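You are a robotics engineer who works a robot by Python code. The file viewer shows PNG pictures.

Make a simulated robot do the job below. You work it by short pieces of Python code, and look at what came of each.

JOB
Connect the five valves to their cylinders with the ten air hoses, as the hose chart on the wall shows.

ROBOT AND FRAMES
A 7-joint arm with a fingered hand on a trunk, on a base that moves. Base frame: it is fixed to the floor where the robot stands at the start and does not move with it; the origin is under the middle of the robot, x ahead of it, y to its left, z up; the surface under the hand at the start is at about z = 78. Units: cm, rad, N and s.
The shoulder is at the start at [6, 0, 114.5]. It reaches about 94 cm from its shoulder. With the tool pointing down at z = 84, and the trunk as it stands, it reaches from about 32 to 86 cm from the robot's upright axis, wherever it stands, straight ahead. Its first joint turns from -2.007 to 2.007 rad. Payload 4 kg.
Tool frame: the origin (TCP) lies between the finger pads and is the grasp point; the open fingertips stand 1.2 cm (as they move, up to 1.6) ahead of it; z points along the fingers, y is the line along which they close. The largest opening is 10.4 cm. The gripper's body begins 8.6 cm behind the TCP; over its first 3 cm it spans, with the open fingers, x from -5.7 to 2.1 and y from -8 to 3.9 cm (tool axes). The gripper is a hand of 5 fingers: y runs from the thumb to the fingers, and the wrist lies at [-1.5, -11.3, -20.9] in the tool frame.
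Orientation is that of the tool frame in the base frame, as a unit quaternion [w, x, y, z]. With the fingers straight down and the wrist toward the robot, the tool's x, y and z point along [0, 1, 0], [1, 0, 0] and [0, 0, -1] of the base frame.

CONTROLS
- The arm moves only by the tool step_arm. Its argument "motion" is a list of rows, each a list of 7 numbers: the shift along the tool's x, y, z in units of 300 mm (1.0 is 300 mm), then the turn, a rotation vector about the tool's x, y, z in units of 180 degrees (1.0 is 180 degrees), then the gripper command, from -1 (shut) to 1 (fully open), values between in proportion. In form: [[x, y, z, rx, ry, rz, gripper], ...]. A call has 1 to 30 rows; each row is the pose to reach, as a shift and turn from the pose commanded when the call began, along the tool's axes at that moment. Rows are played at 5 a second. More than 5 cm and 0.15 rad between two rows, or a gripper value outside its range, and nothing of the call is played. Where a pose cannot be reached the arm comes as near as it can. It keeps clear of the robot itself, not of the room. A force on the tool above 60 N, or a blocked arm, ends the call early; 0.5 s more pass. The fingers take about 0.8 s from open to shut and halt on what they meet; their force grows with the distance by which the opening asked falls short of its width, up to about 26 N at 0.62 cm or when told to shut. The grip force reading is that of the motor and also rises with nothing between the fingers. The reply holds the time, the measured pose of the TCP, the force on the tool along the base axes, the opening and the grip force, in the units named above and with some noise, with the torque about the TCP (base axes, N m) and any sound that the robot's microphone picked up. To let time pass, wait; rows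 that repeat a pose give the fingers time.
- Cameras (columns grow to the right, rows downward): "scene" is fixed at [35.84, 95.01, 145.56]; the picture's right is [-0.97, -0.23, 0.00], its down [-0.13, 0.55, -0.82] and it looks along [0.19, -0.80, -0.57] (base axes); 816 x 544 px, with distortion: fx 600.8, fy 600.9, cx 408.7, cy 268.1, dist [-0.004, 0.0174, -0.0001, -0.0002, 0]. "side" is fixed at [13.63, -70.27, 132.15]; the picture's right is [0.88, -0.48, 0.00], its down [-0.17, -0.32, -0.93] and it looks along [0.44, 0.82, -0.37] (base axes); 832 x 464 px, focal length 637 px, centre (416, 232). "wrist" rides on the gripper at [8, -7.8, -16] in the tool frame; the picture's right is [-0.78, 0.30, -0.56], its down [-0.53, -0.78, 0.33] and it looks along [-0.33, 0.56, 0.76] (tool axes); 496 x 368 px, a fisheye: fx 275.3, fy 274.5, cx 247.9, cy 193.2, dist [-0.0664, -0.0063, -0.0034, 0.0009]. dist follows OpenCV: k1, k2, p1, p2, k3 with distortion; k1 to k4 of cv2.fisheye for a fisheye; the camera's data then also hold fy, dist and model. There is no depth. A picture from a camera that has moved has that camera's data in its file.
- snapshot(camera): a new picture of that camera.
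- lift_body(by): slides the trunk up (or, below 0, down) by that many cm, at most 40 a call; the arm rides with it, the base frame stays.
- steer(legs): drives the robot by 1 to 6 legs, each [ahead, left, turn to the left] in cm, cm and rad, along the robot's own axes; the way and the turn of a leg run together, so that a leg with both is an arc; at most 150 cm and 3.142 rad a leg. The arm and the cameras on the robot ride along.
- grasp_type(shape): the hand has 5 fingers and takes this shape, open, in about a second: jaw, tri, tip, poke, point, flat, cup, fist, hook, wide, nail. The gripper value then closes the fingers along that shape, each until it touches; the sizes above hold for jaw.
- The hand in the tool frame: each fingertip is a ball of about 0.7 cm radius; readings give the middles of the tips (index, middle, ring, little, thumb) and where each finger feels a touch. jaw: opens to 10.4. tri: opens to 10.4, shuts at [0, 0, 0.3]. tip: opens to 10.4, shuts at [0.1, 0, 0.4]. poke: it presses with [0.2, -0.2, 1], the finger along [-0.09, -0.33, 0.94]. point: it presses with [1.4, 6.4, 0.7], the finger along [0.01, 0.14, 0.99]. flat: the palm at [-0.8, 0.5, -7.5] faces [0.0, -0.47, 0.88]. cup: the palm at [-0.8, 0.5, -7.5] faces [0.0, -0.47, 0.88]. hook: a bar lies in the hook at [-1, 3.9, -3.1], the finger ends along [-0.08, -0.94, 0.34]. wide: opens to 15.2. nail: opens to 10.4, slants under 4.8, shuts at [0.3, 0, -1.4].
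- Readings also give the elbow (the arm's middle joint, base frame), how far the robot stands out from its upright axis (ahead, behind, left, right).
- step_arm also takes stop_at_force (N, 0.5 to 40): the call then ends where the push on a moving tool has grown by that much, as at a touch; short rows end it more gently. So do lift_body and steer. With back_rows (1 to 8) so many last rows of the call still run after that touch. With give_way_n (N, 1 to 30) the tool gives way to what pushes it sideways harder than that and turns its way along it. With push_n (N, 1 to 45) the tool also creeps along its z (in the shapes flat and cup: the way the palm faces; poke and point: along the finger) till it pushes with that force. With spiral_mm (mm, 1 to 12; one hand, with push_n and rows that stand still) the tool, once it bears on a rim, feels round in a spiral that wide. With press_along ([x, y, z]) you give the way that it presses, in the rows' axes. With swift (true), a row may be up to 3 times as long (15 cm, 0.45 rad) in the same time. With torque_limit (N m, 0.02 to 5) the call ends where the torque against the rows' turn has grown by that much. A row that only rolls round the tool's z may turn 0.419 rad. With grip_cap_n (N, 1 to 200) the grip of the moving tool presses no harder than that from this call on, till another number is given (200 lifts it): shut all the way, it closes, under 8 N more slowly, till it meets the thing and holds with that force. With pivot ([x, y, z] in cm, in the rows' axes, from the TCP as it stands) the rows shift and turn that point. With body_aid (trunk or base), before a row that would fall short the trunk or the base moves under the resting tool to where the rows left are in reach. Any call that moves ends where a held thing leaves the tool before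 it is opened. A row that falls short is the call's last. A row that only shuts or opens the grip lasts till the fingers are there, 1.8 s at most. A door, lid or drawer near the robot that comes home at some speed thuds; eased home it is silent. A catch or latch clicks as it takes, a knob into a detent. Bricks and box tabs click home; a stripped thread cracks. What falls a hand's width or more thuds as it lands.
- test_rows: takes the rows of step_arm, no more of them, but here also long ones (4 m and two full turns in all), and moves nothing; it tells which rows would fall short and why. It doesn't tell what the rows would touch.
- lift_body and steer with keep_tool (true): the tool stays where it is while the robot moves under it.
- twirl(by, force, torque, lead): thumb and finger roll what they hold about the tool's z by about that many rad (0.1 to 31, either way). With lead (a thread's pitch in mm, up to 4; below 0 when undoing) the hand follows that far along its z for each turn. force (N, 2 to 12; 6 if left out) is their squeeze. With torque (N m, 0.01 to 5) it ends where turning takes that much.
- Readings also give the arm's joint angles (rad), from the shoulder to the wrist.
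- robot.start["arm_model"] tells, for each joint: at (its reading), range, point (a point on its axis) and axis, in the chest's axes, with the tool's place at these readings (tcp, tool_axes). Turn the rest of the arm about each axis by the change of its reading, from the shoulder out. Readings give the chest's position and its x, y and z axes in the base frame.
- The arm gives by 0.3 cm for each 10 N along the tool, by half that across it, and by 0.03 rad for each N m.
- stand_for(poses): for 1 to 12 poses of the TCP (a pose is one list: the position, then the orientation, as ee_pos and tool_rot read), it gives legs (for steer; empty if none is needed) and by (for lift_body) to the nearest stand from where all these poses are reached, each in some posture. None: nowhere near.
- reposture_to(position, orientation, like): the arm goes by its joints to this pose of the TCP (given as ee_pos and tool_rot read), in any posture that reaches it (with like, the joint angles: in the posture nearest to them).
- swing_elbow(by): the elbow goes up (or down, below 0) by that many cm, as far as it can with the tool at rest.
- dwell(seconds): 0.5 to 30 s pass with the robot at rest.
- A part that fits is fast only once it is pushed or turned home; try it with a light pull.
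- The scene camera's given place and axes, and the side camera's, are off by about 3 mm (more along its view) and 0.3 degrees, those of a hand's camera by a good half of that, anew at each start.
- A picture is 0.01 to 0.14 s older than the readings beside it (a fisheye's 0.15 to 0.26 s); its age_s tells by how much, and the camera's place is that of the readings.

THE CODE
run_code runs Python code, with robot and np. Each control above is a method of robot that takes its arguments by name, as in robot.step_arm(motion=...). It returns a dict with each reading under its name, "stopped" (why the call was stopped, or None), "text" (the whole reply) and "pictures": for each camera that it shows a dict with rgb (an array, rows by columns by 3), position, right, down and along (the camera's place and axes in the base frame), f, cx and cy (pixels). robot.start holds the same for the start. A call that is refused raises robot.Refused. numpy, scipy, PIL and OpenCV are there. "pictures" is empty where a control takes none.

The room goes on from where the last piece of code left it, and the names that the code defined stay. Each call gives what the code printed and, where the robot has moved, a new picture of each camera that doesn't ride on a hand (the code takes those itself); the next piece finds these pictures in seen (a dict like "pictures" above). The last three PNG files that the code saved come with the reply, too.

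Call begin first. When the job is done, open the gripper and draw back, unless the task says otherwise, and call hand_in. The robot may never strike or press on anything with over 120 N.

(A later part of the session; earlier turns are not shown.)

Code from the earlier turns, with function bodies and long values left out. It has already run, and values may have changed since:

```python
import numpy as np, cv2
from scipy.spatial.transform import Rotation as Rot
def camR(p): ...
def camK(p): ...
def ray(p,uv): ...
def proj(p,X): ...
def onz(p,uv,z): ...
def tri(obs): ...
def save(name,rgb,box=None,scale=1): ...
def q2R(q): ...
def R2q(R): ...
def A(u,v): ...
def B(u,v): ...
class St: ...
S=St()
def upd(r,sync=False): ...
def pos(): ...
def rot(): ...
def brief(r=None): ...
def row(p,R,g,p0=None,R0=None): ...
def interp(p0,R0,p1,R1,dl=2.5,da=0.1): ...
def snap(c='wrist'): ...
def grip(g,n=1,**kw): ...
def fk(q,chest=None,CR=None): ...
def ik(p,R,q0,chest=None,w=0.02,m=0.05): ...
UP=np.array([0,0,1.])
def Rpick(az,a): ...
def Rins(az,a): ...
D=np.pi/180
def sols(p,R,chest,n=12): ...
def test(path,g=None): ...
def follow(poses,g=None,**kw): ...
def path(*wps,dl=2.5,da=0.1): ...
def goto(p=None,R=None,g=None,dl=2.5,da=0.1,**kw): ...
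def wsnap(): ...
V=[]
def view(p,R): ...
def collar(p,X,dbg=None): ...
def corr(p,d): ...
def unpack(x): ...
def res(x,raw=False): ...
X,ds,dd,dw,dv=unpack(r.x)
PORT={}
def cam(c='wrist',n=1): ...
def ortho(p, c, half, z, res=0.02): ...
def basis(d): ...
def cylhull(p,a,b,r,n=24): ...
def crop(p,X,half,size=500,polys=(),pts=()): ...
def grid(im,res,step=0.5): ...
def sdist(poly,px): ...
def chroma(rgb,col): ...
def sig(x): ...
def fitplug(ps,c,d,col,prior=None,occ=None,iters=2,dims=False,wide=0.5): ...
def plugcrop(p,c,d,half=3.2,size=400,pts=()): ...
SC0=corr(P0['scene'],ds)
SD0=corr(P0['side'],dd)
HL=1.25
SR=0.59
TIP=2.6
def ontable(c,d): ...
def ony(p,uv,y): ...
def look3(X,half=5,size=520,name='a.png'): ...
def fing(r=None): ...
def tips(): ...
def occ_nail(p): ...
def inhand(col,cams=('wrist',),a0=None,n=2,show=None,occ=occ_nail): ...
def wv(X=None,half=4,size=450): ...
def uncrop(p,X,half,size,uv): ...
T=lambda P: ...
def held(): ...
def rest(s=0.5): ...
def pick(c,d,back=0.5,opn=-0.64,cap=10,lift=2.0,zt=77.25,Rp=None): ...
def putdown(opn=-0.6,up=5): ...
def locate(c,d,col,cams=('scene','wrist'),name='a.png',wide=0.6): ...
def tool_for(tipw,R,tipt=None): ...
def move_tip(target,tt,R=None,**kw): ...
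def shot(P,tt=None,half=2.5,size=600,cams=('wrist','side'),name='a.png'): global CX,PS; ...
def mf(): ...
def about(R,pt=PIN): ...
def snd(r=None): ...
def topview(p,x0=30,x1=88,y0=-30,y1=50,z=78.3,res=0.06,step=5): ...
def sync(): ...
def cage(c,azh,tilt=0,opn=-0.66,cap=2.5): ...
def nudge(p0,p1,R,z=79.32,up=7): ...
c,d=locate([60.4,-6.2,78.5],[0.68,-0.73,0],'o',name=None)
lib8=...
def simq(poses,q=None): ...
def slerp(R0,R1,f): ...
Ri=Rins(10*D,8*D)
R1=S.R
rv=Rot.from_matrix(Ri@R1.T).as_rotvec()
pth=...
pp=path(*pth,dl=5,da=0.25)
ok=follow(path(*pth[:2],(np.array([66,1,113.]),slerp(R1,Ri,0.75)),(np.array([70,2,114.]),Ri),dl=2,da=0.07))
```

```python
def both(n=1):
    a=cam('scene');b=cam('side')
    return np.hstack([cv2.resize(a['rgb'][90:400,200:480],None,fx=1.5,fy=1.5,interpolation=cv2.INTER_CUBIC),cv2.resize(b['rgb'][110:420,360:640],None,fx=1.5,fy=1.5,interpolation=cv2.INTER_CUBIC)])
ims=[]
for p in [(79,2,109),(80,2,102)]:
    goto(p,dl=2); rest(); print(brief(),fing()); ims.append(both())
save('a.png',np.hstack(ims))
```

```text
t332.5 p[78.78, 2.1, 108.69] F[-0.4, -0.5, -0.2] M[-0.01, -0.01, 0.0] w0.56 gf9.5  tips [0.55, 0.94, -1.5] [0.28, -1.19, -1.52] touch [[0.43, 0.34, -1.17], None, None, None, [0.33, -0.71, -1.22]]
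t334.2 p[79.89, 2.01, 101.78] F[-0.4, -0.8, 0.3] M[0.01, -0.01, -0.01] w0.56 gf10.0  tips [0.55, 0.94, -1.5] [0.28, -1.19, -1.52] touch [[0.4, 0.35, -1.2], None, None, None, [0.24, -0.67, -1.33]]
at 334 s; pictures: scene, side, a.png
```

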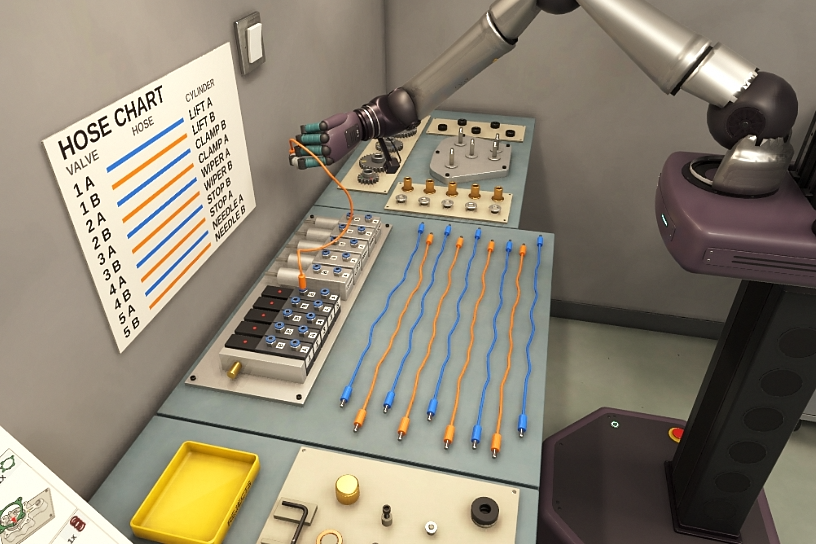

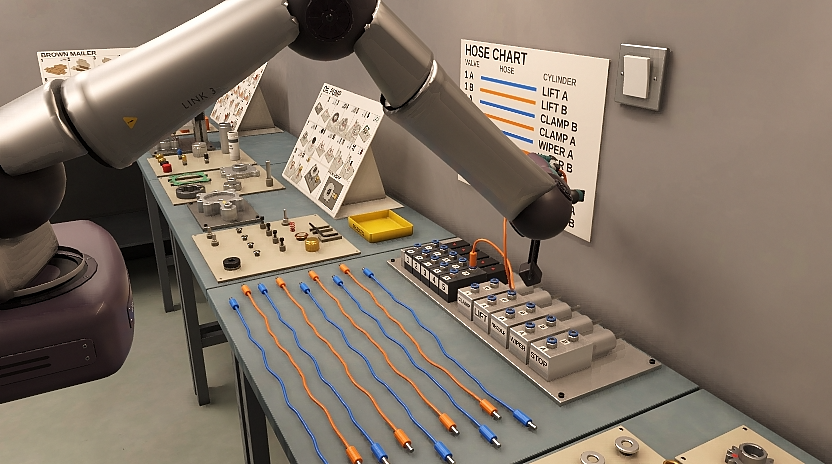

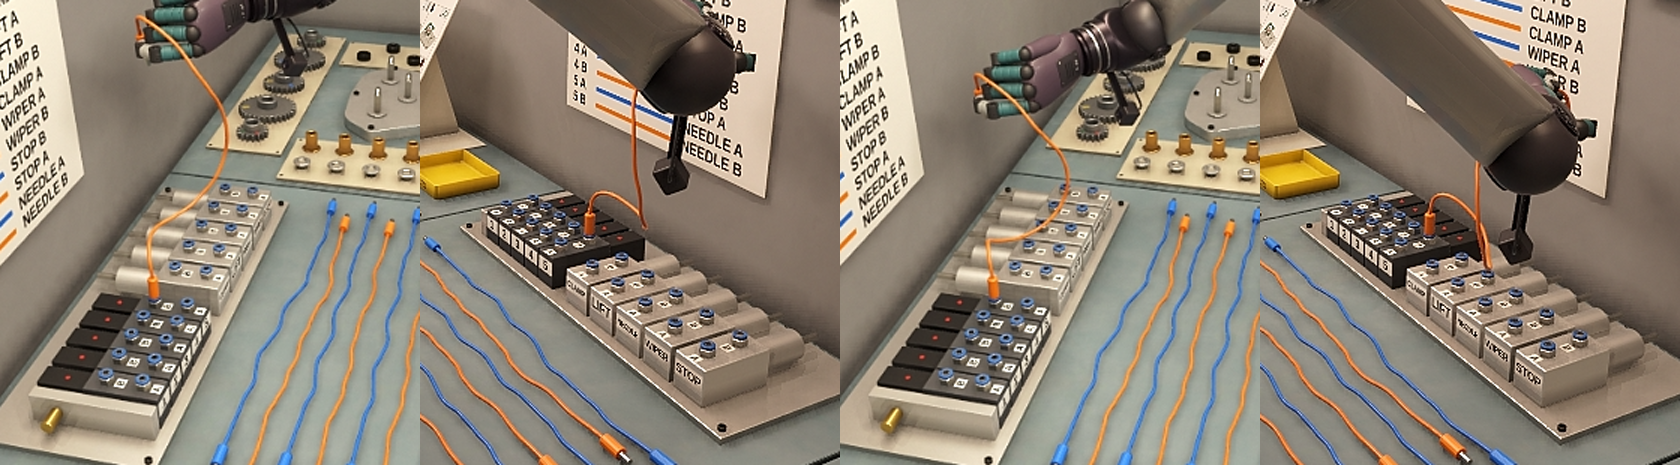

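```python
ims=[]
pth=[((74,1,109),Rins(0,35*D)),((74,0,107),Rins(-10*D,75*D)),((76,0,98),Rins(-10*D,70*D)),((76,0,94),Rins(0,35*D))]
print(test([(np.array(p,float),R) for p,R in pth])['text'])
for p,R in pth:
    ok=goto(p,R,dl=2,da=0.07); rest(); print(brief(),fing(),S.r['joint angles']); ims.append(both())
    if not ok: break
while len(ims)<4: ims.append(ims[-1]*0)
save('a.png',np.vstack([np.hstack(ims[:2]),np.hstack(ims[2:])]))
```

```text
would fall short: row 1, 2, 3, 4 (row 1: joint 7 at its end (1 is at the shoulder); short by 1.6 cm and 0.087 rad; another posture of the arm reaches the last pose; with body_aid the robot looks for a place from which the rows are in reach)
fingertips at the last pose, as now bent (base frame): [[74.4, 1.0, 94.3], [71.6, -0.2, 97.9], [72.0, -0.4, 99.6], [72.2, -0.5, 100.9], [74.4, -1.1, 94.5]]
!! follow ended: ep 1.78 er 0.089 t336.1 p[75.02, 1.29, 107.57] F[0.4, -0.3, -0.7] M[-0.02, 0.0, 0.01] w0.56 gf10.2 
t336.6 p[75.02, 1.3, 107.57] F[-0.6, 0.8, 0.0] M[-0.02, -0.02, 0.03] w0.56 gf10.5  tips [0.55, 0.94, -1.5] [0.28, -1.19, -1.52] touch [[0.41, 0.37, -1.19], None, None, None, [0.37, -0.68, -1.3]] [0.188, 0.77, -0.024, 1.414, 1.552, 0.859, 3.011]
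at 337 s; pictures: scene, side, a.png
```

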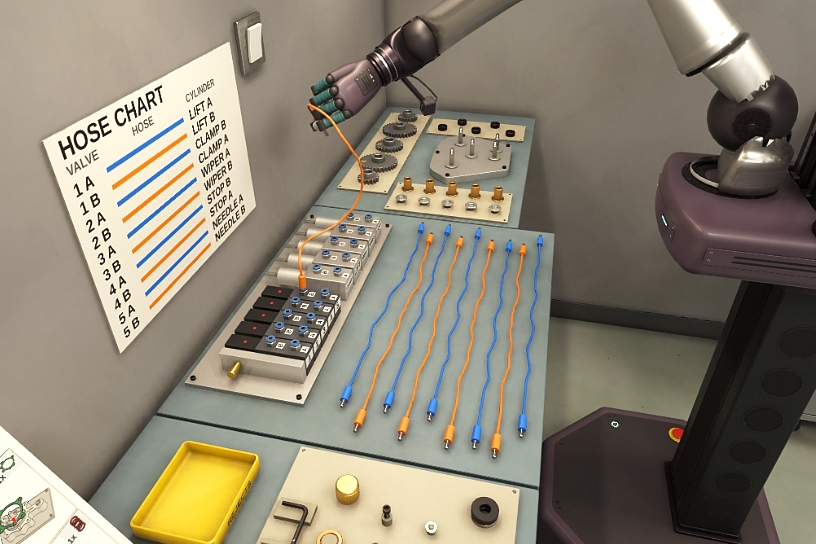

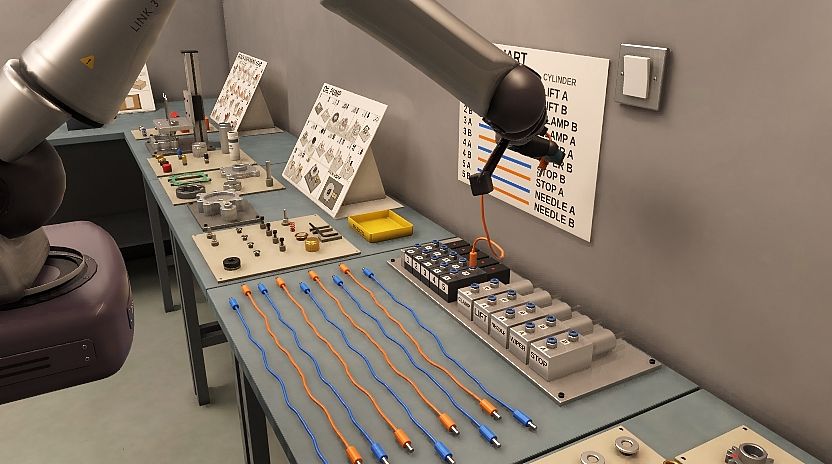

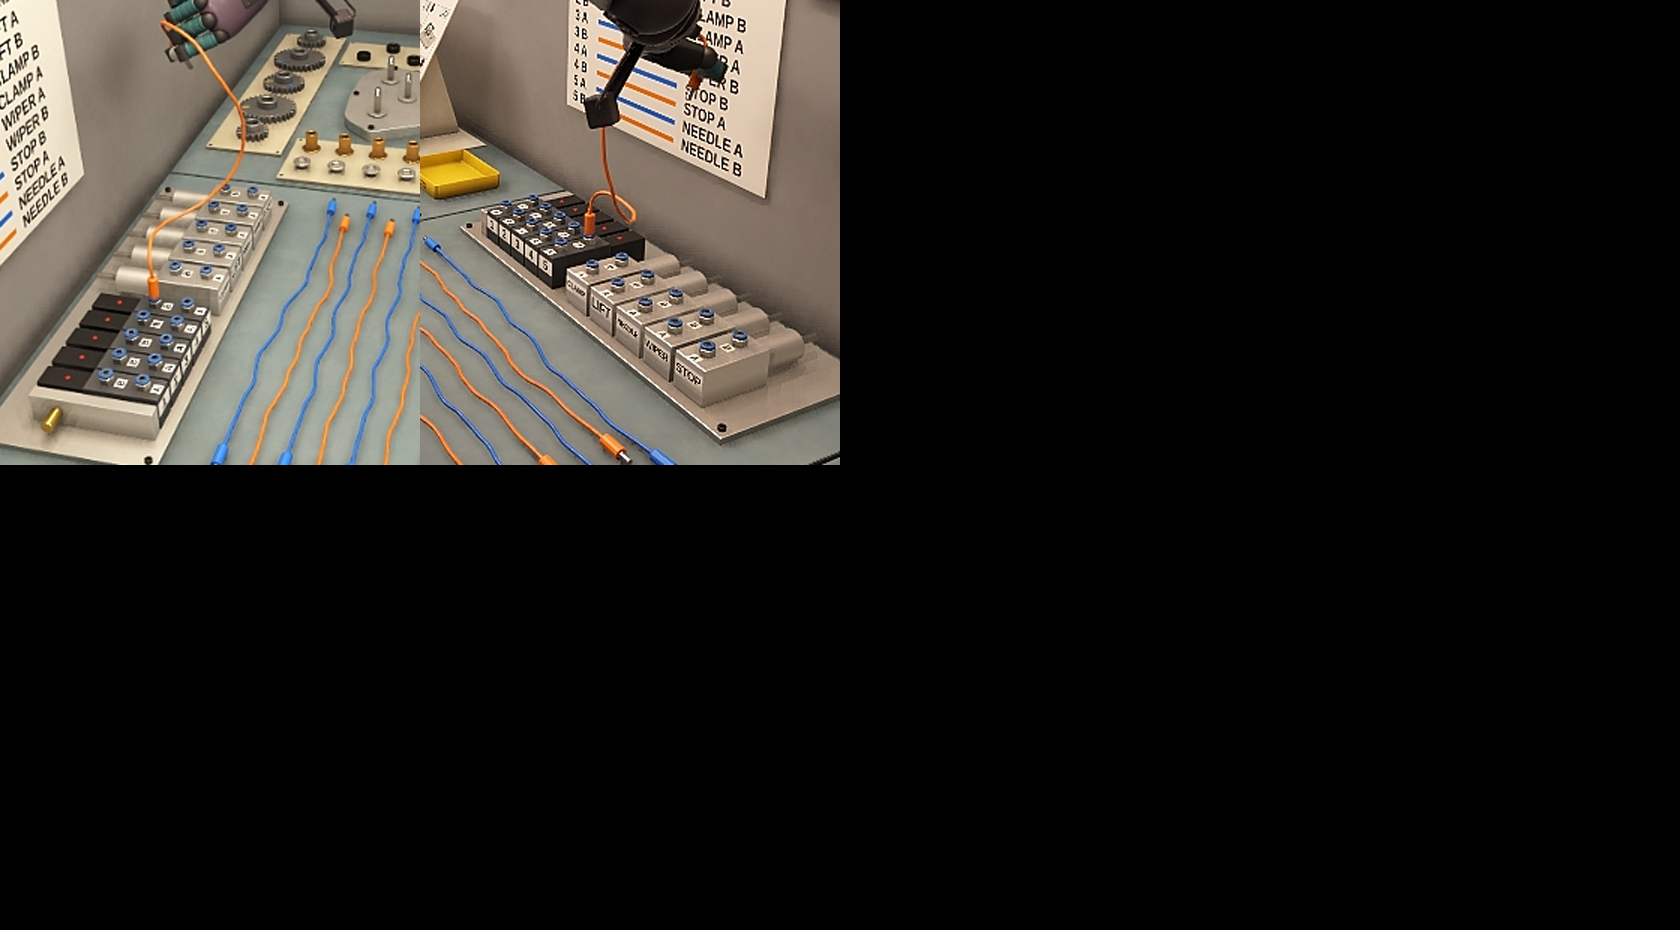

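```python
def run(pth,dl=2,da=0.08,**kw):
    pth=[(np.array(p,float),R) for p,R in pth]
    t=test(pth)['text']
    if not t.startswith('every row'): print('REFUSED',t); return False
    return follow(path(*pth,dl=dl,da=da),**kw)
Ri=Rins(10*D,8*D)
TIPT=np.array([3.55,-0.2,-1.1])
ok=run([((76,1,104),Rins(10*D,15*D)),((78,0,96),Ri),(tool_for(PORT['NB']+[0,0,4],Ri),Ri)]); sync()
goto(tool_for(PORT['NB']+[0,0,2.2],Ri),Ri); rest(); print(ok,brief(),fing(),S.r['joint angles'])
shot(PORT['NB']+[0,0,2],TIPT,half=4,cams=('wrist','side','scene'),size=520)
```

```text
True t341.7 p[74.24, 1.16, 89.57] F[-0.4, 0.0, 0.2] M[0.03, 0.03, 0.02] w0.57 gf10.1  tips [0.55, 0.94, -1.5] [0.31, -1.2, -1.64] touch [[0.42, 0.34, -1.17], None, None, None, [0.24, -0.69, -1.3]] [0.337, 1.304, 0.112, 1.307, 1.862, 1.169, 2.133]
at 342 s; pictures: scene, side, a.png
```

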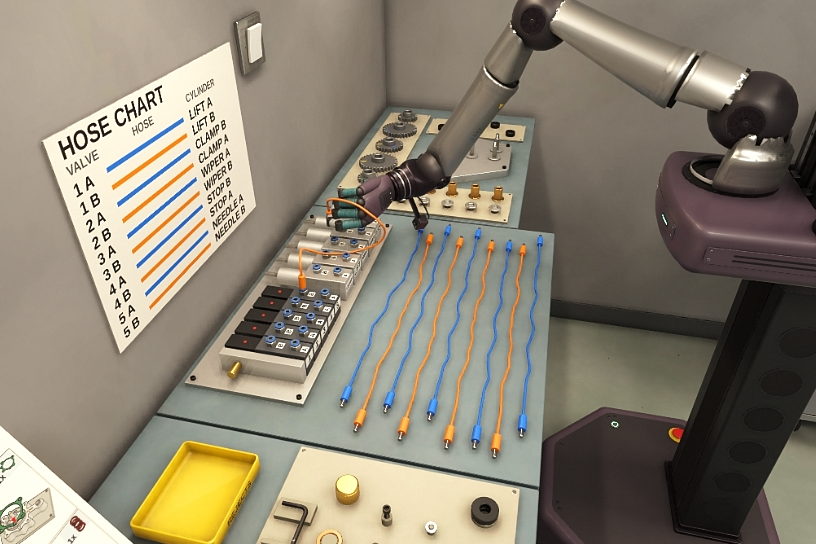

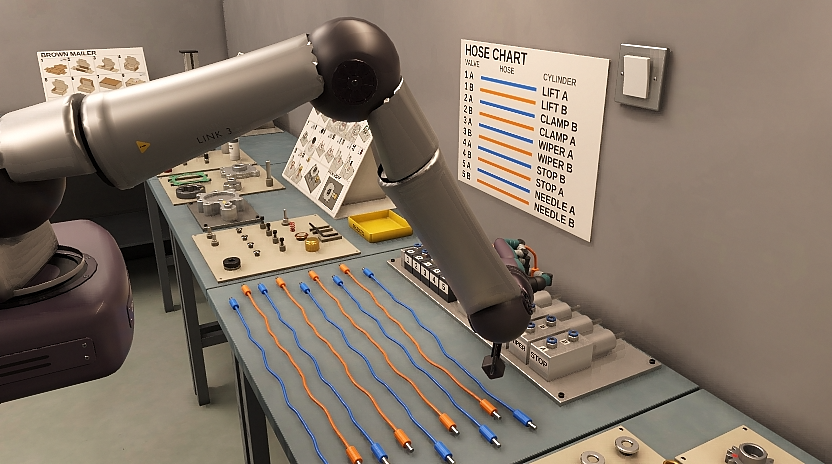

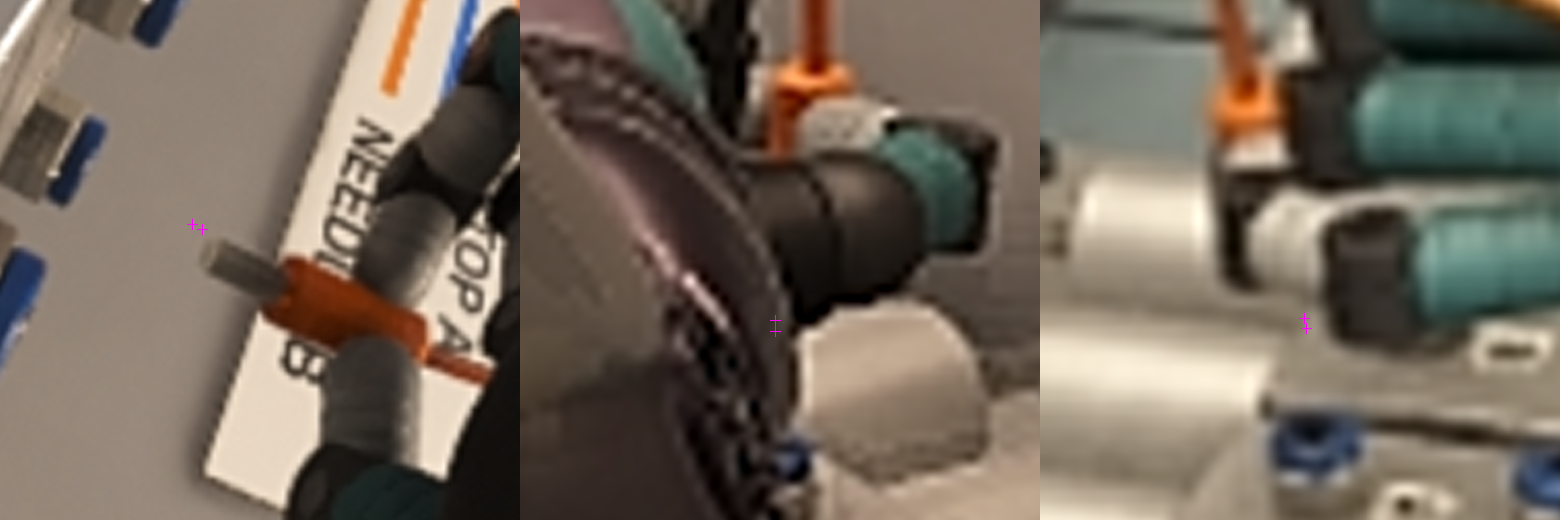

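```python
cps=np.array([v['tR'].T@(v['position']-v['tp']) for v in V[1:]]); crs=Rot.from_matrix(np.array([v['tR'].T@camR(v) for v in V[1:]]))
print(cps.mean(0),cps.std(0),crs.mean().as_matrix().T,np.std((crs.mean().inv()*crs).as_rotvec(),0))
WT=dict(V[1]); WT['position']=np.array([8,-7.8,-16.]); WT['right'],WT['down'],WT['along']=crs.mean().as_matrix().T
WT=corr(WT,dw); print(WT['position'])
lib9=r'''
def wtool(rgb): return dict(WT,rgb=rgb)
def wworld(rgb,p,R):
    q=dict(WT,rgb=rgb); q['position']=p+R@WT['position']; q['right'],q['down'],q['along']=(R@camR(WT)).T; q['tp']=p;q['tR']=R; return q
def ucrop(p,X,half,size,up,polys=(),pts=(),gain=1.0):
    # crop turned so that 'up' points up; returns the picture and a function from its pixels to the camera's
    X=np.array(X,float); uv=proj(p,X); u=proj(p,X+0.5*np.array(up))-uv; u/=np.linalg.norm(u)
    k=size/(2*half*p['f']/np.linalg.norm(X-p['position'])); Rm=np.array([[-u[1],u[0]],[-u[0],-u[1]]])*k
    M=np.c_[Rm,size/2-Rm@uv]
    im=cv2.warpAffine(p['rgb'],M,(size,size),flags=cv2.INTER_CUBIC)
    if gain!=1: im=(255*(im/255.)**(1/gain)).astype(np.uint8)
    for pl in polys: cv2.polylines(im,[np.round((pl@Rm.T+M[:,2])*8).astype(np.int32)],True,(0,255,0),1,cv2.LINE_AA,3)
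    for q in pts:
        q=Rm@proj(p,q)+M[:,2]; cv2.drawMarker(im,(int(round(q[0])),int(round(q[1]))),(255,0,255),cv2.MARKER_CROSS,10,1)
    return im,(lambda xy: np.linalg.solve(Rm,np.array(xy,float)-M[:,2]))
def collar_polys(p,keys):
    return [cylhull(p,PORT[k]-[0,0,0.25],PORT[k],0.68) for k in keys]
'''
open('lib9.py','w').write(lib9); exec(lib9)
w=cam(n=4); DATA=[('NBhover',w)]
ww=wworld(w['rgb'],pos(),rot())
im1,f1=ucrop(ww,PORT['NB']+[0,0,2.2],4,800,UP,collar_polys(ww,['NB','LB','WB','NA','WA','LA']),gain=1.3)
im2,f2=ucrop(w,PORT['NB']+[0,0,2.2],4,800,UP,collar_polys(w,['NB','LB','WB','NA','WA','LA']),gain=1.3)
save('a.png',np.hstack([im1,im2]))
```

```text
[  7.97   -7.765 -16.051] [0.085 0.093 0.06 ] [[-0.776  0.296 -0.556]
 [-0.535 -0.777  0.332]
 [-0.334  0.556  0.761]] [0.001 0.001 0.001]
[  8.001  -7.865 -15.87 ]
at 342 s; pictures: a.png
```

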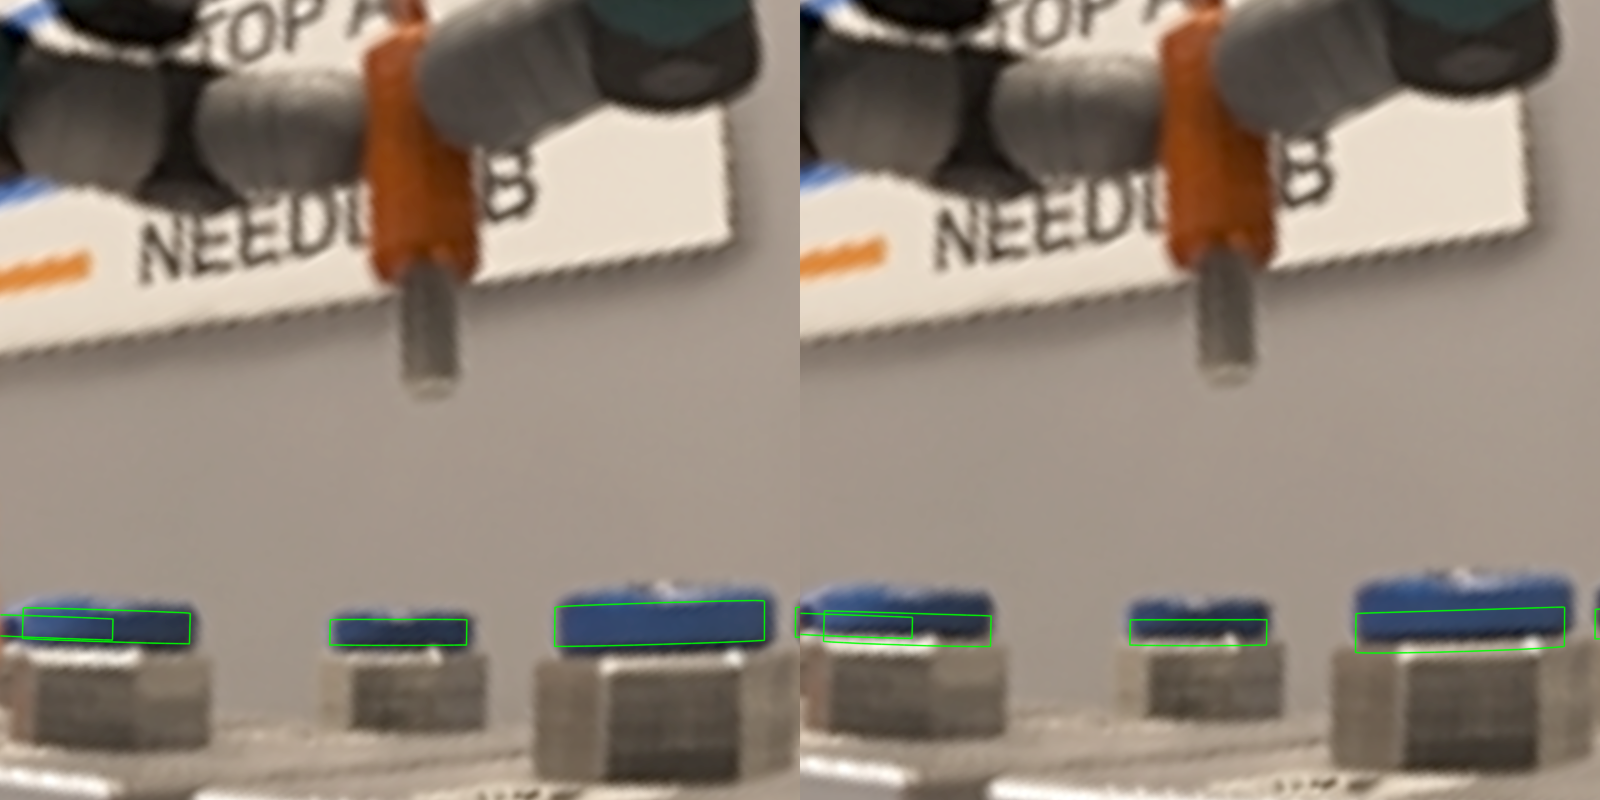

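```python
for k in PORT: PORT[k][2]=84.08
lib10=r'''
def occ_t(p):
    i,t=tips(); t=np.array([0.33,-1.2,-1.52])*0.5+t*0.5
    return [(t+[0,0.68,0],t+[0,-2.2,0],0.78),(t+[0,-2.0,0],t+[0,-3.3,-3],1.0),(t+[0,-3.0,-3.2],t+[0,-2.3,-7],1.6)]
def tpose(w):
    Rm=rot(); pc=np.array(w['position'])-Rm@WT['position']
    return (pos()+pc)/2,Rm
def est_tip(col,zt=-1.05,w=None,c0=None):
    w=w or cam(n=3); p=wtool(w['rgb'])
    def prior(c,d):
        g=c+d*(0.35-c[0])/d[0]
        return np.array([(g[1]+0.17)/0.08,(g[2]+1.22)/0.05,((c+TIP*d)[2]-zt)/0.01])
    best=None
    for x0 in ([0.95] if c0 is None else [c0]):
        c,d,q=fitplug([p],[x0,-0.25,-1.2],[1,-0.04,0.04],col,prior,occ_t,iters=3,wide=0.9)
    S.ih=(c,d); S.tt=c+TIP*d; S.w=w
    print('tip_t',S.tt,'d_t',d,'q %.2f'%q)
    return S.tt
def wshot(key,w=None,half=3.5,size=600,plug=True,dz=1.6):
    w=w or cam(n=3); p,R=tpose(w); ww=wworld(w['rgb'],p,R)
    pl=collar_polys(ww,[key])
    if plug:
        c,d=p+R@S.ih[0],R@S.ih[1]; pl+=[cylhull(ww,c-HL*d,c+HL*d,SR),cylhull(ww,c+HL*d,c+TIP*d,0.3)]
    return ucrop(ww,PORT[key]+[0,0,dz],half,size,UP,pl,gain=1.3)[0]
def fshot(c,key,half=3.5,size=600,dz=1.6,pts=()):
    return ucrop(cam(c,3),PORT[key]+[0,0,dz],half,size,UP,pts=pts)[0]
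def collar_polys(p,keys): return [cylhull(p,PORT[k]-[0,0,0.33],PORT[k],0.7) for k in keys]
def align(key,h=0.4,off=(0,0)):
    p,R=tpose(S.w); v=PORT[key]+[off[0],off[1],h]-(p+R@S.tt); print('align by',v)
    goto(S.p+[v[0],v[1],v[2]/2],dl=0.6); goto(S.p+[0,0,v[2]/2],dl=0.5); rest()
    S.top=S.p.copy(); S.h=h; S.lean=(R@S.ih[1])
def probe(off=(0,0),depth=0.55,lean=0.5):
    # from S.top: down until 'depth' below the port's top; the pinch is led toward the port's axis on the way
    top=S.top+[off[0],off[1],0]
    goto(top,dl=0.3); l=np.array([S.lean[0],S.lean[1],0])*3.3*lean
    follow(path((top+[0,0,-S.h-0.1],None),(top+l+[0,0,-S.h-depth],None),dl=0.15)); rest()
    f=mf(); print('probe',np.round(off,2),'F',f,'z %.2f'%pos()[2]); return f[2]
'''
open('lib10.py','w').write(lib10); exec(lib10)
rest(); tt=est_tip('o',-1.0)
i1=wshot('NB',S.w)
align('NB'); print(S.lean)
i2=wshot('NB')
f=probe()
i3=wshot('NB')
save('a.png',np.hstack([i1,i2,i3]))
```

```text
tip_t [ 3.403 -0.409 -0.996] d_t [ 0.996 -0.09  -0.022] q 0.15
align by [-0.113  0.19  -1.921]
[-0.146 -0.108 -0.983]
probe [0 0] F [-0.05, 0.87, 9.3] z 86.97
at 347 s; pictures: scene, side, a.png
```

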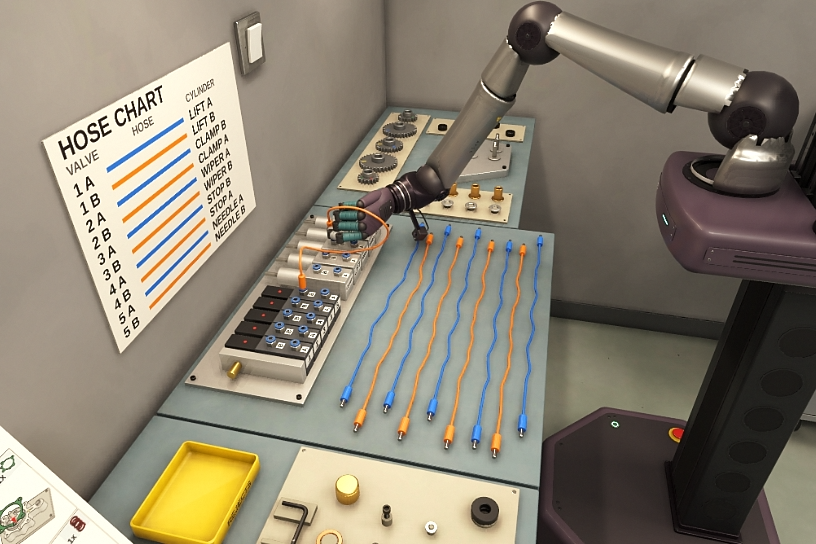

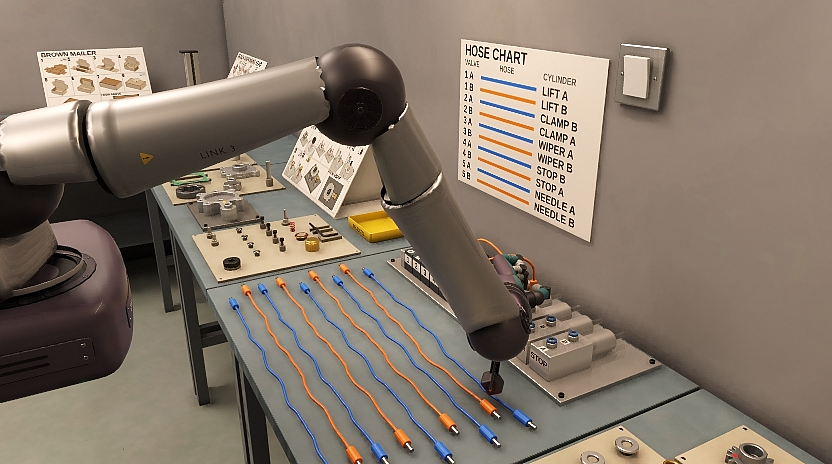

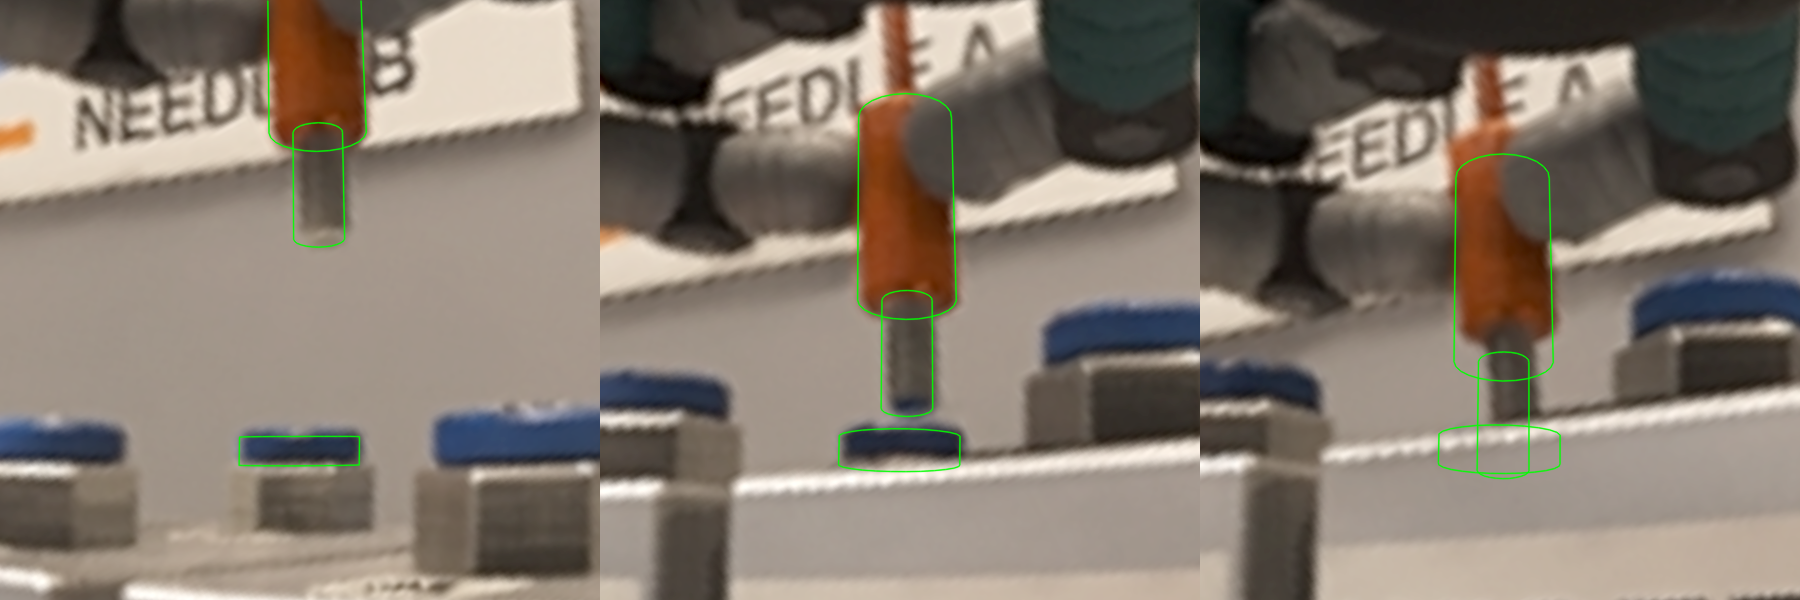

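```python
lib11=r'''
def collar_x(key,w):
    # sideways offset (cm, to the picture's right) of the seen collar from its predicted place
    p,R=tpose(w); ww=wworld(w['rgb'],p,R); im,_=ucrop(ww,PORT[key]-[0,0,0.15],1.2,240,UP)
    f=im.astype(np.float32); b=((f[...,2]-f[...,0])/(f.sum(2)+40))[95:145]
    col=np.sort(b,0)[-12:].mean(0); top=np.percentile(col[80:160],60); bg=np.percentile(col,10); m=col>(top+max(bg,-0.08))/2
    if top<0.04 or not m[120]: return None
    l=120
    while l>0 and m[l-1]: l-=1
    r=120
    while r<239 and m[r+1]: r+=1
    wd=(r-l+1)/100
    print('collar width %.2f centre %.2f'%(wd,((l+r)/2-119.5)/100))
    return ((l+r)/2-119.5)/100 if 1.25<wd<1.58 else None
def viewdirs(key):
    v=PORT[key]-(pos()+rot()@WT['position']); v[2]=0; v/=np.linalg.norm(v); return v,np.array([v[1],-v[0],0])
def align(key,h=0.4,use=True):
    p,R=tpose(S.w); v=PORT[key]+[0,0,h]-(p+R@S.tt); S.vd=viewdirs(key)
    cx=collar_x(key,S.w) if use else None
    if cx is not None: v=v+cx*S.vd[1]
    print('align by',v)
    goto(S.p+[v[0],v[1],v[2]/2],dl=0.6); goto(S.p+[0,0,v[2]/2],dl=0.5); rest()
    S.top=S.p.copy(); S.topR=S.R.copy(); S.topm=pos(); S.h=h; S.lean=(R@S.ih[1])
def probe(dep=0,lat=0,depth=0.55,F=1.8):
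    top=S.top+dep*S.vd[0]+lat*S.vd[1]
    if S.p[2]<top[2]-0.1: goto([S.p[0],S.p[1],top[2]],S.topR,dl=0.4)
    goto(top,S.topR,dl=0.3); rest(); m0=pos(); p0=S.p.copy(); R0=S.R.copy()
    n=int(round((S.h+depth)/0.1)); rows=[row(p0+[0,0,-0.1*(i+1)],R0,S.g) for i in range(n)]
    r=robot.step_arm(motion=rows,stop_at_force=F); S.r=r; st=r['stopped']; rest()
    dz=m0[2]-pos()[2]
    S.p=p0-[0,0,(dz+max(mf()[2],0)*0.06) if st else 0.1*n]
    print('probe dep %.2f lat %.2f: depth %.2f F %s %s'%(dep,lat,dz-S.h,mf(),'stopped' if st else 'free'))
    return dz-S.h,st
'''
open('lib11.py','w').write(lib11); exec(lib11)
goto(S.p+[0,0,1.2],dl=0.4); goto(S.p+[0,0,1.0]); sync(); print(brief(),fing())
tt=est_tip('o',-1.0,c0=0.5); i1=wshot('NB',S.w)
align('NB'); w=cam(n=3); i2=wshot('NB',w); collar_x('NB',w)
for dep in (0,0.22,-0.22,0.44,-0.44):
    dz,st=probe(dep)
    if not st or dz>0.3: break
i3=wshot('NB')
save('a.png',np.hstack([i1,i2,i3]))
```

```text
t349.7 p[74.08, 1.32, 88.87] F[0.6, -0.1, -0.3] M[-0.01, -0.03, 0.03] w0.54 gf9.9  tips [0.55, 0.94, -1.5] [0.13, -1.19, -1.54] touch [[0.4, 0.38, -1.22], None, None, None, [0.22, -0.64, -1.24]]
tip_t [ 3.192 -0.481 -0.995] d_t [ 0.995 -0.093  0.037] q 0.17
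collar width 1.30 centre -0.05
align by [-0.048  0.175 -1.355]
collar width 1.18 centre -0.05
probe dep 0.00 lat 0.00: depth 0.15 F [-0.19, -0.29, 0.02] stopped
probe dep 0.22 lat 0.00: depth -0.21 F [-0.63, -0.08, 0.61] stopped
probe dep -0.22 lat 0.00: depth 0.02 F [-0.45, 0.16, 0.59] stopped
probe dep 0.44 lat 0.00: depth -0.07 F [-0.51, 0.25, 0.52] stopped
probe dep -0.44 lat 0.00: depth -0.02 F [-0.24, 0.06, 1.02] stopped
at 374 s; pictures: scene, side, a.png
```

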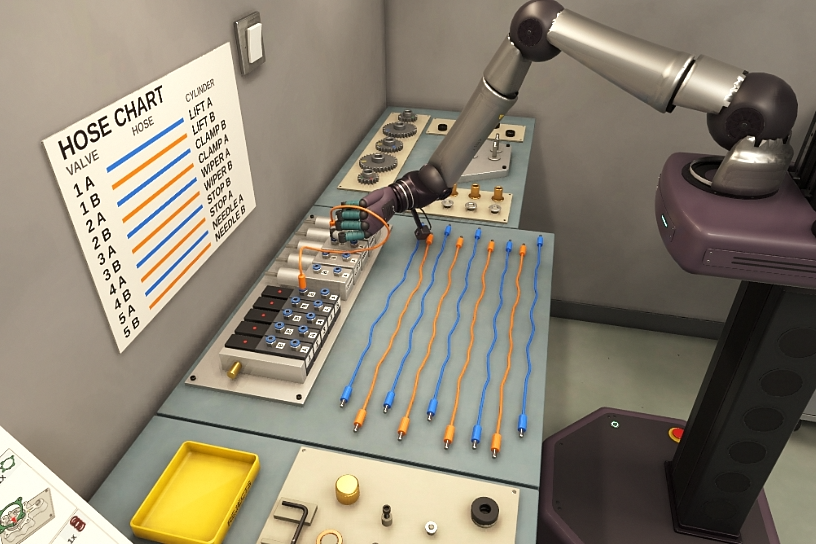

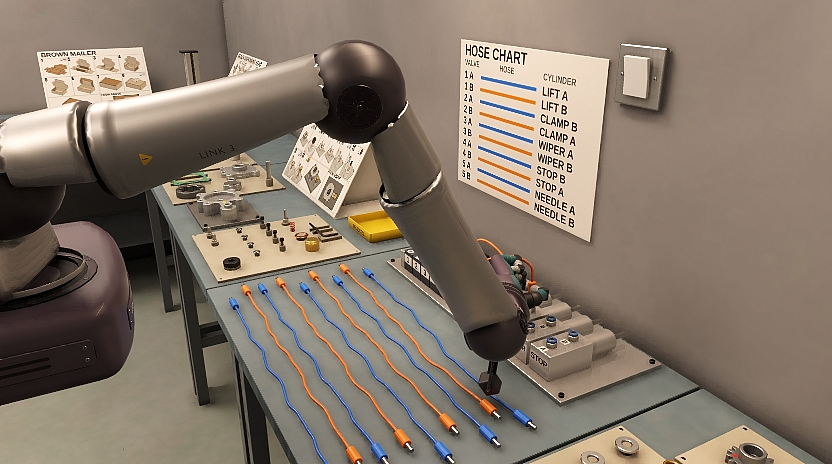

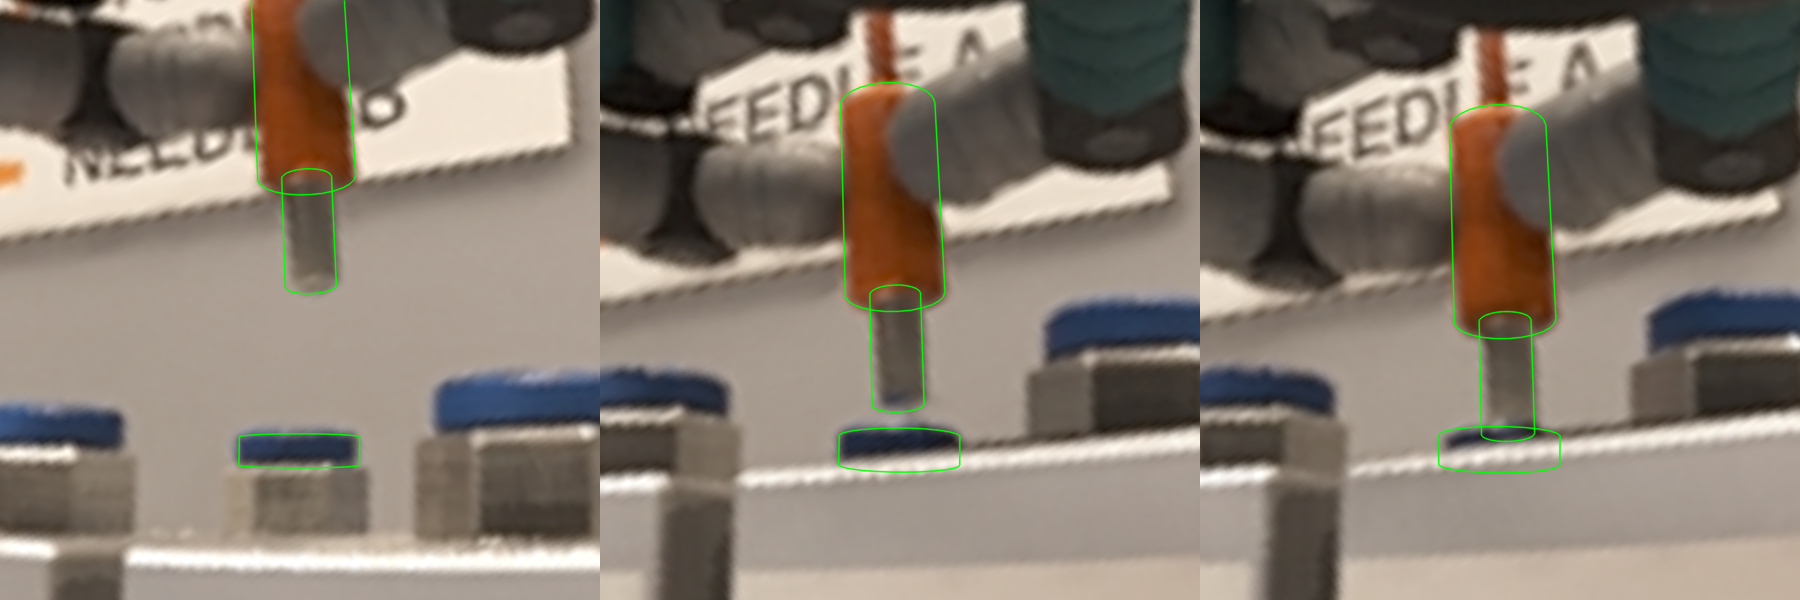

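```python
lib12=r'''
def down_t(): return [float(x) for x in S.R.T@[0,0,-1.]]
def seat(dep=0.05,lat=0,lead=1.1,F=2.5,extra=None):
    top=S.top+dep*S.vd[0]+lat*S.vd[1]
    if S.p[2]<top[2]-0.1: goto([S.p[0],S.p[1],top[2]],S.topR,dl=0.4)
    goto(top,S.topR,dl=0.3); rest(); m0=pos()
    goto(S.p+[0,0,-S.h+0.05],dl=0.2)
    p0=S.p.copy(); R0=S.R.copy(); l=np.array([S.lean[0],S.lean[1],0])*(S.tt[0]-0.35)*lead
    if extra is not None: l=l+extra
    rows=[row(p0,R0,S.g)]*4+[row(p0+l*(i+1)/8,R0,S.g) for i in range(8)]+[row(p0+l,R0,S.g)]*3
    r=robot.step_arm(motion=rows,push_n=F,press_along=down_t()); S.r=r; f=mf(); rest()
    dz=m0[2]-pos()[2]; S.p=p0+l; S.p[2]=top[2]-dz-max(mf()[2],0)*0.06
    print('seat dep %.2f lat %.2f lead %s: depth %.2f F %s %s'%(dep,lat,l[:2],dz-S.h,mf(),r['stopped']))
    return dz-S.h
'''
open('lib12.py','w').write(lib12); exec(lib12)
dz=seat(0.05)
print(fing())
save('a.png',np.hstack([wshot('NB'),fshot('scene','NB'),fshot('side','NB')]))
```

```text
seat dep 0.05 lat 0.00 lead [-0.274 -0.317]: depth 0.14 F [-0.1, 0.58, 3.03] None
tips [0.44, 1.02, -1.37] [0.24, -1.16, -1.61] touch [[0.35, 0.37, -1.15], None, None, None, [0.17, -0.65, -1.33]]
at 380 s; pictures: scene, side, a.png
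```

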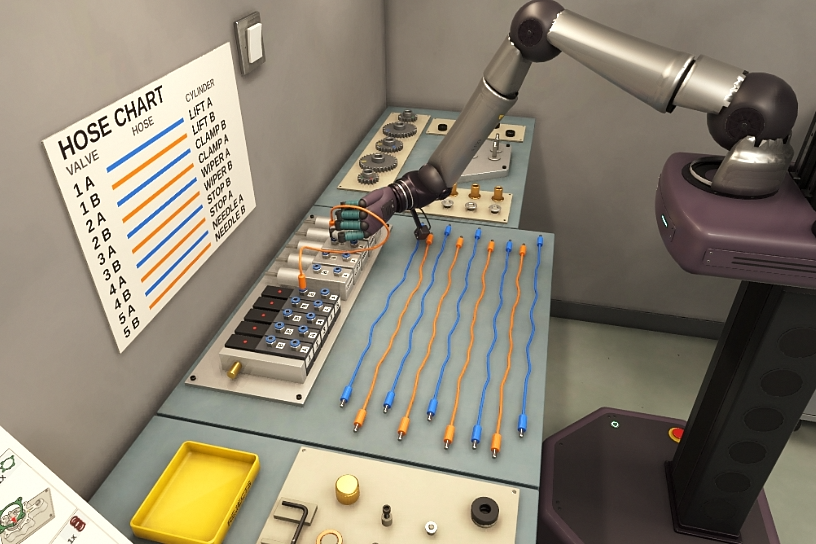

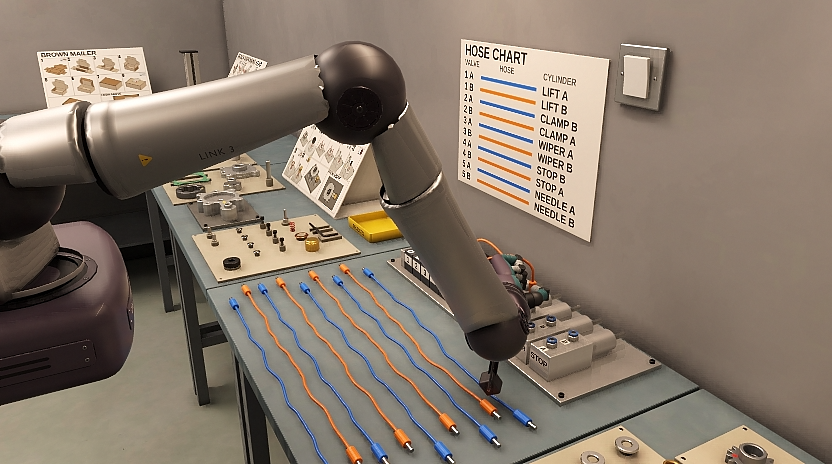

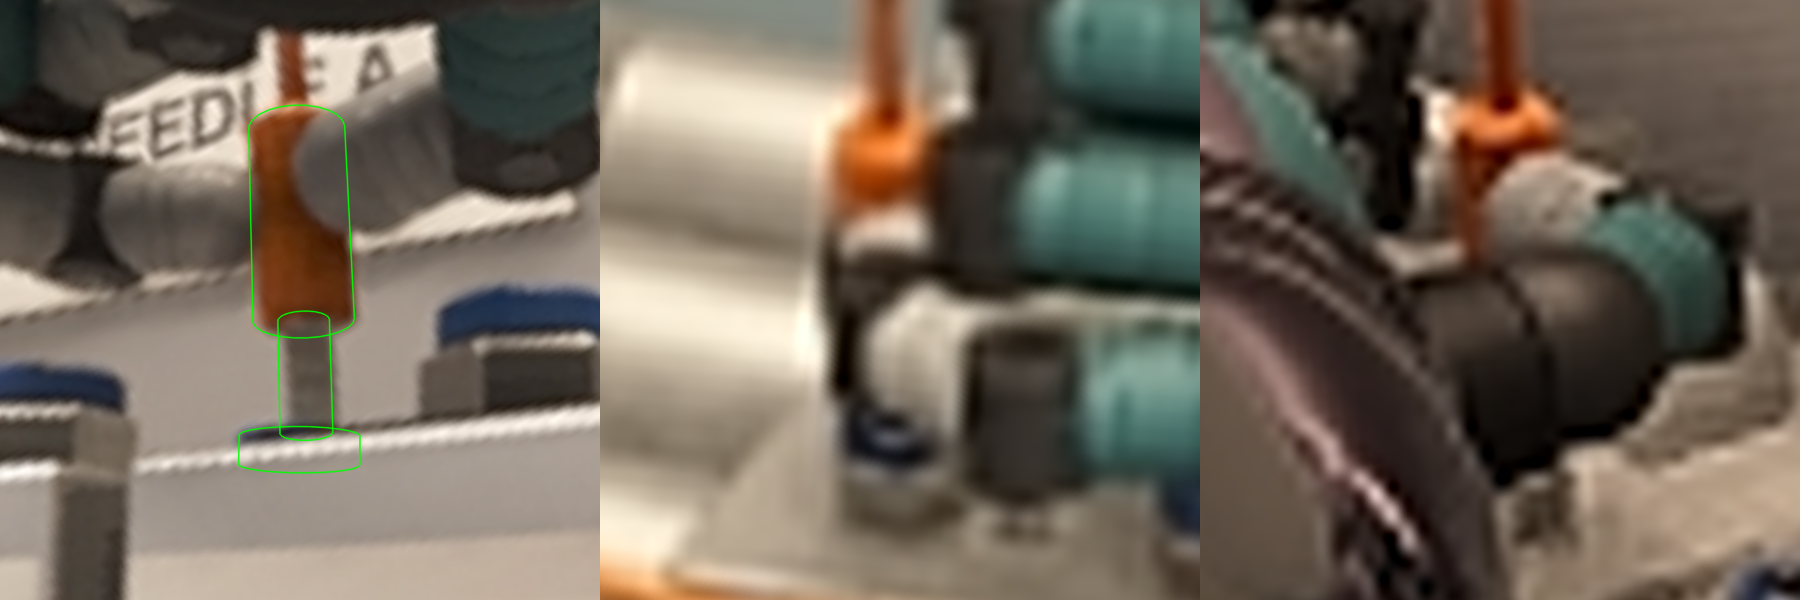

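```python
lib13=r'''
def depth_now(): return S.topm[2]-pos()[2]-S.h
def swirl(offs,F=2.5):
    p0=S.p.copy(); R0=S.R.copy(); z0=pos()[2]
    pts=[p0+a*S.vd[0]+b*S.vd[1] for a,b in offs]
    r=robot.step_arm(motion=[row(p,R0,S.g) for p in pts],push_n=F,press_along=down_t()); S.r=r; rest()
    S.p=pts[-1].copy(); S.p[2]=p0[2]+pos()[2]-z0
    o=S.p-S.top
    print('swirl to dep %.2f lat %.2f: depth %.2f F %s %s'%(o@S.vd[0],o@S.vd[1],depth_now(),mf(),r['stopped'] or ''))
    return depth_now()
def line(a,b,n): return [(a*(i+1)/n,b*(i+1)/n) for i in range(n)]+[(a,b)]*2
'''
open('lib13.py','w').write(lib13); exec(lib13)
ims=[]
dz=swirl(line(0,-0.17,3)); ims.append(wshot('NB',size=450))
for a in (0.25,0.25,0.25):
    if dz>0.35: break
    dz=swirl(line(a,0,4)); ims.append(wshot('NB',size=450))
save('a.png',np.hstack(ims))
```

```text
swirl to dep -0.36 lat -0.07: depth -0.02 F [0.11, -0.05, 2.79] 
swirl to dep -0.11 lat -0.07: depth -0.01 F [-0.77, -0.59, 1.8] 
swirl to dep 0.14 lat -0.07: depth 0.05 F [-0.54, -0.27, 1.7] 
swirl to dep 0.39 lat -0.07: depth 0.09 F [-1.16, -1.18, 2.04]
at 388 s; pictures: scene, side, a.png
```

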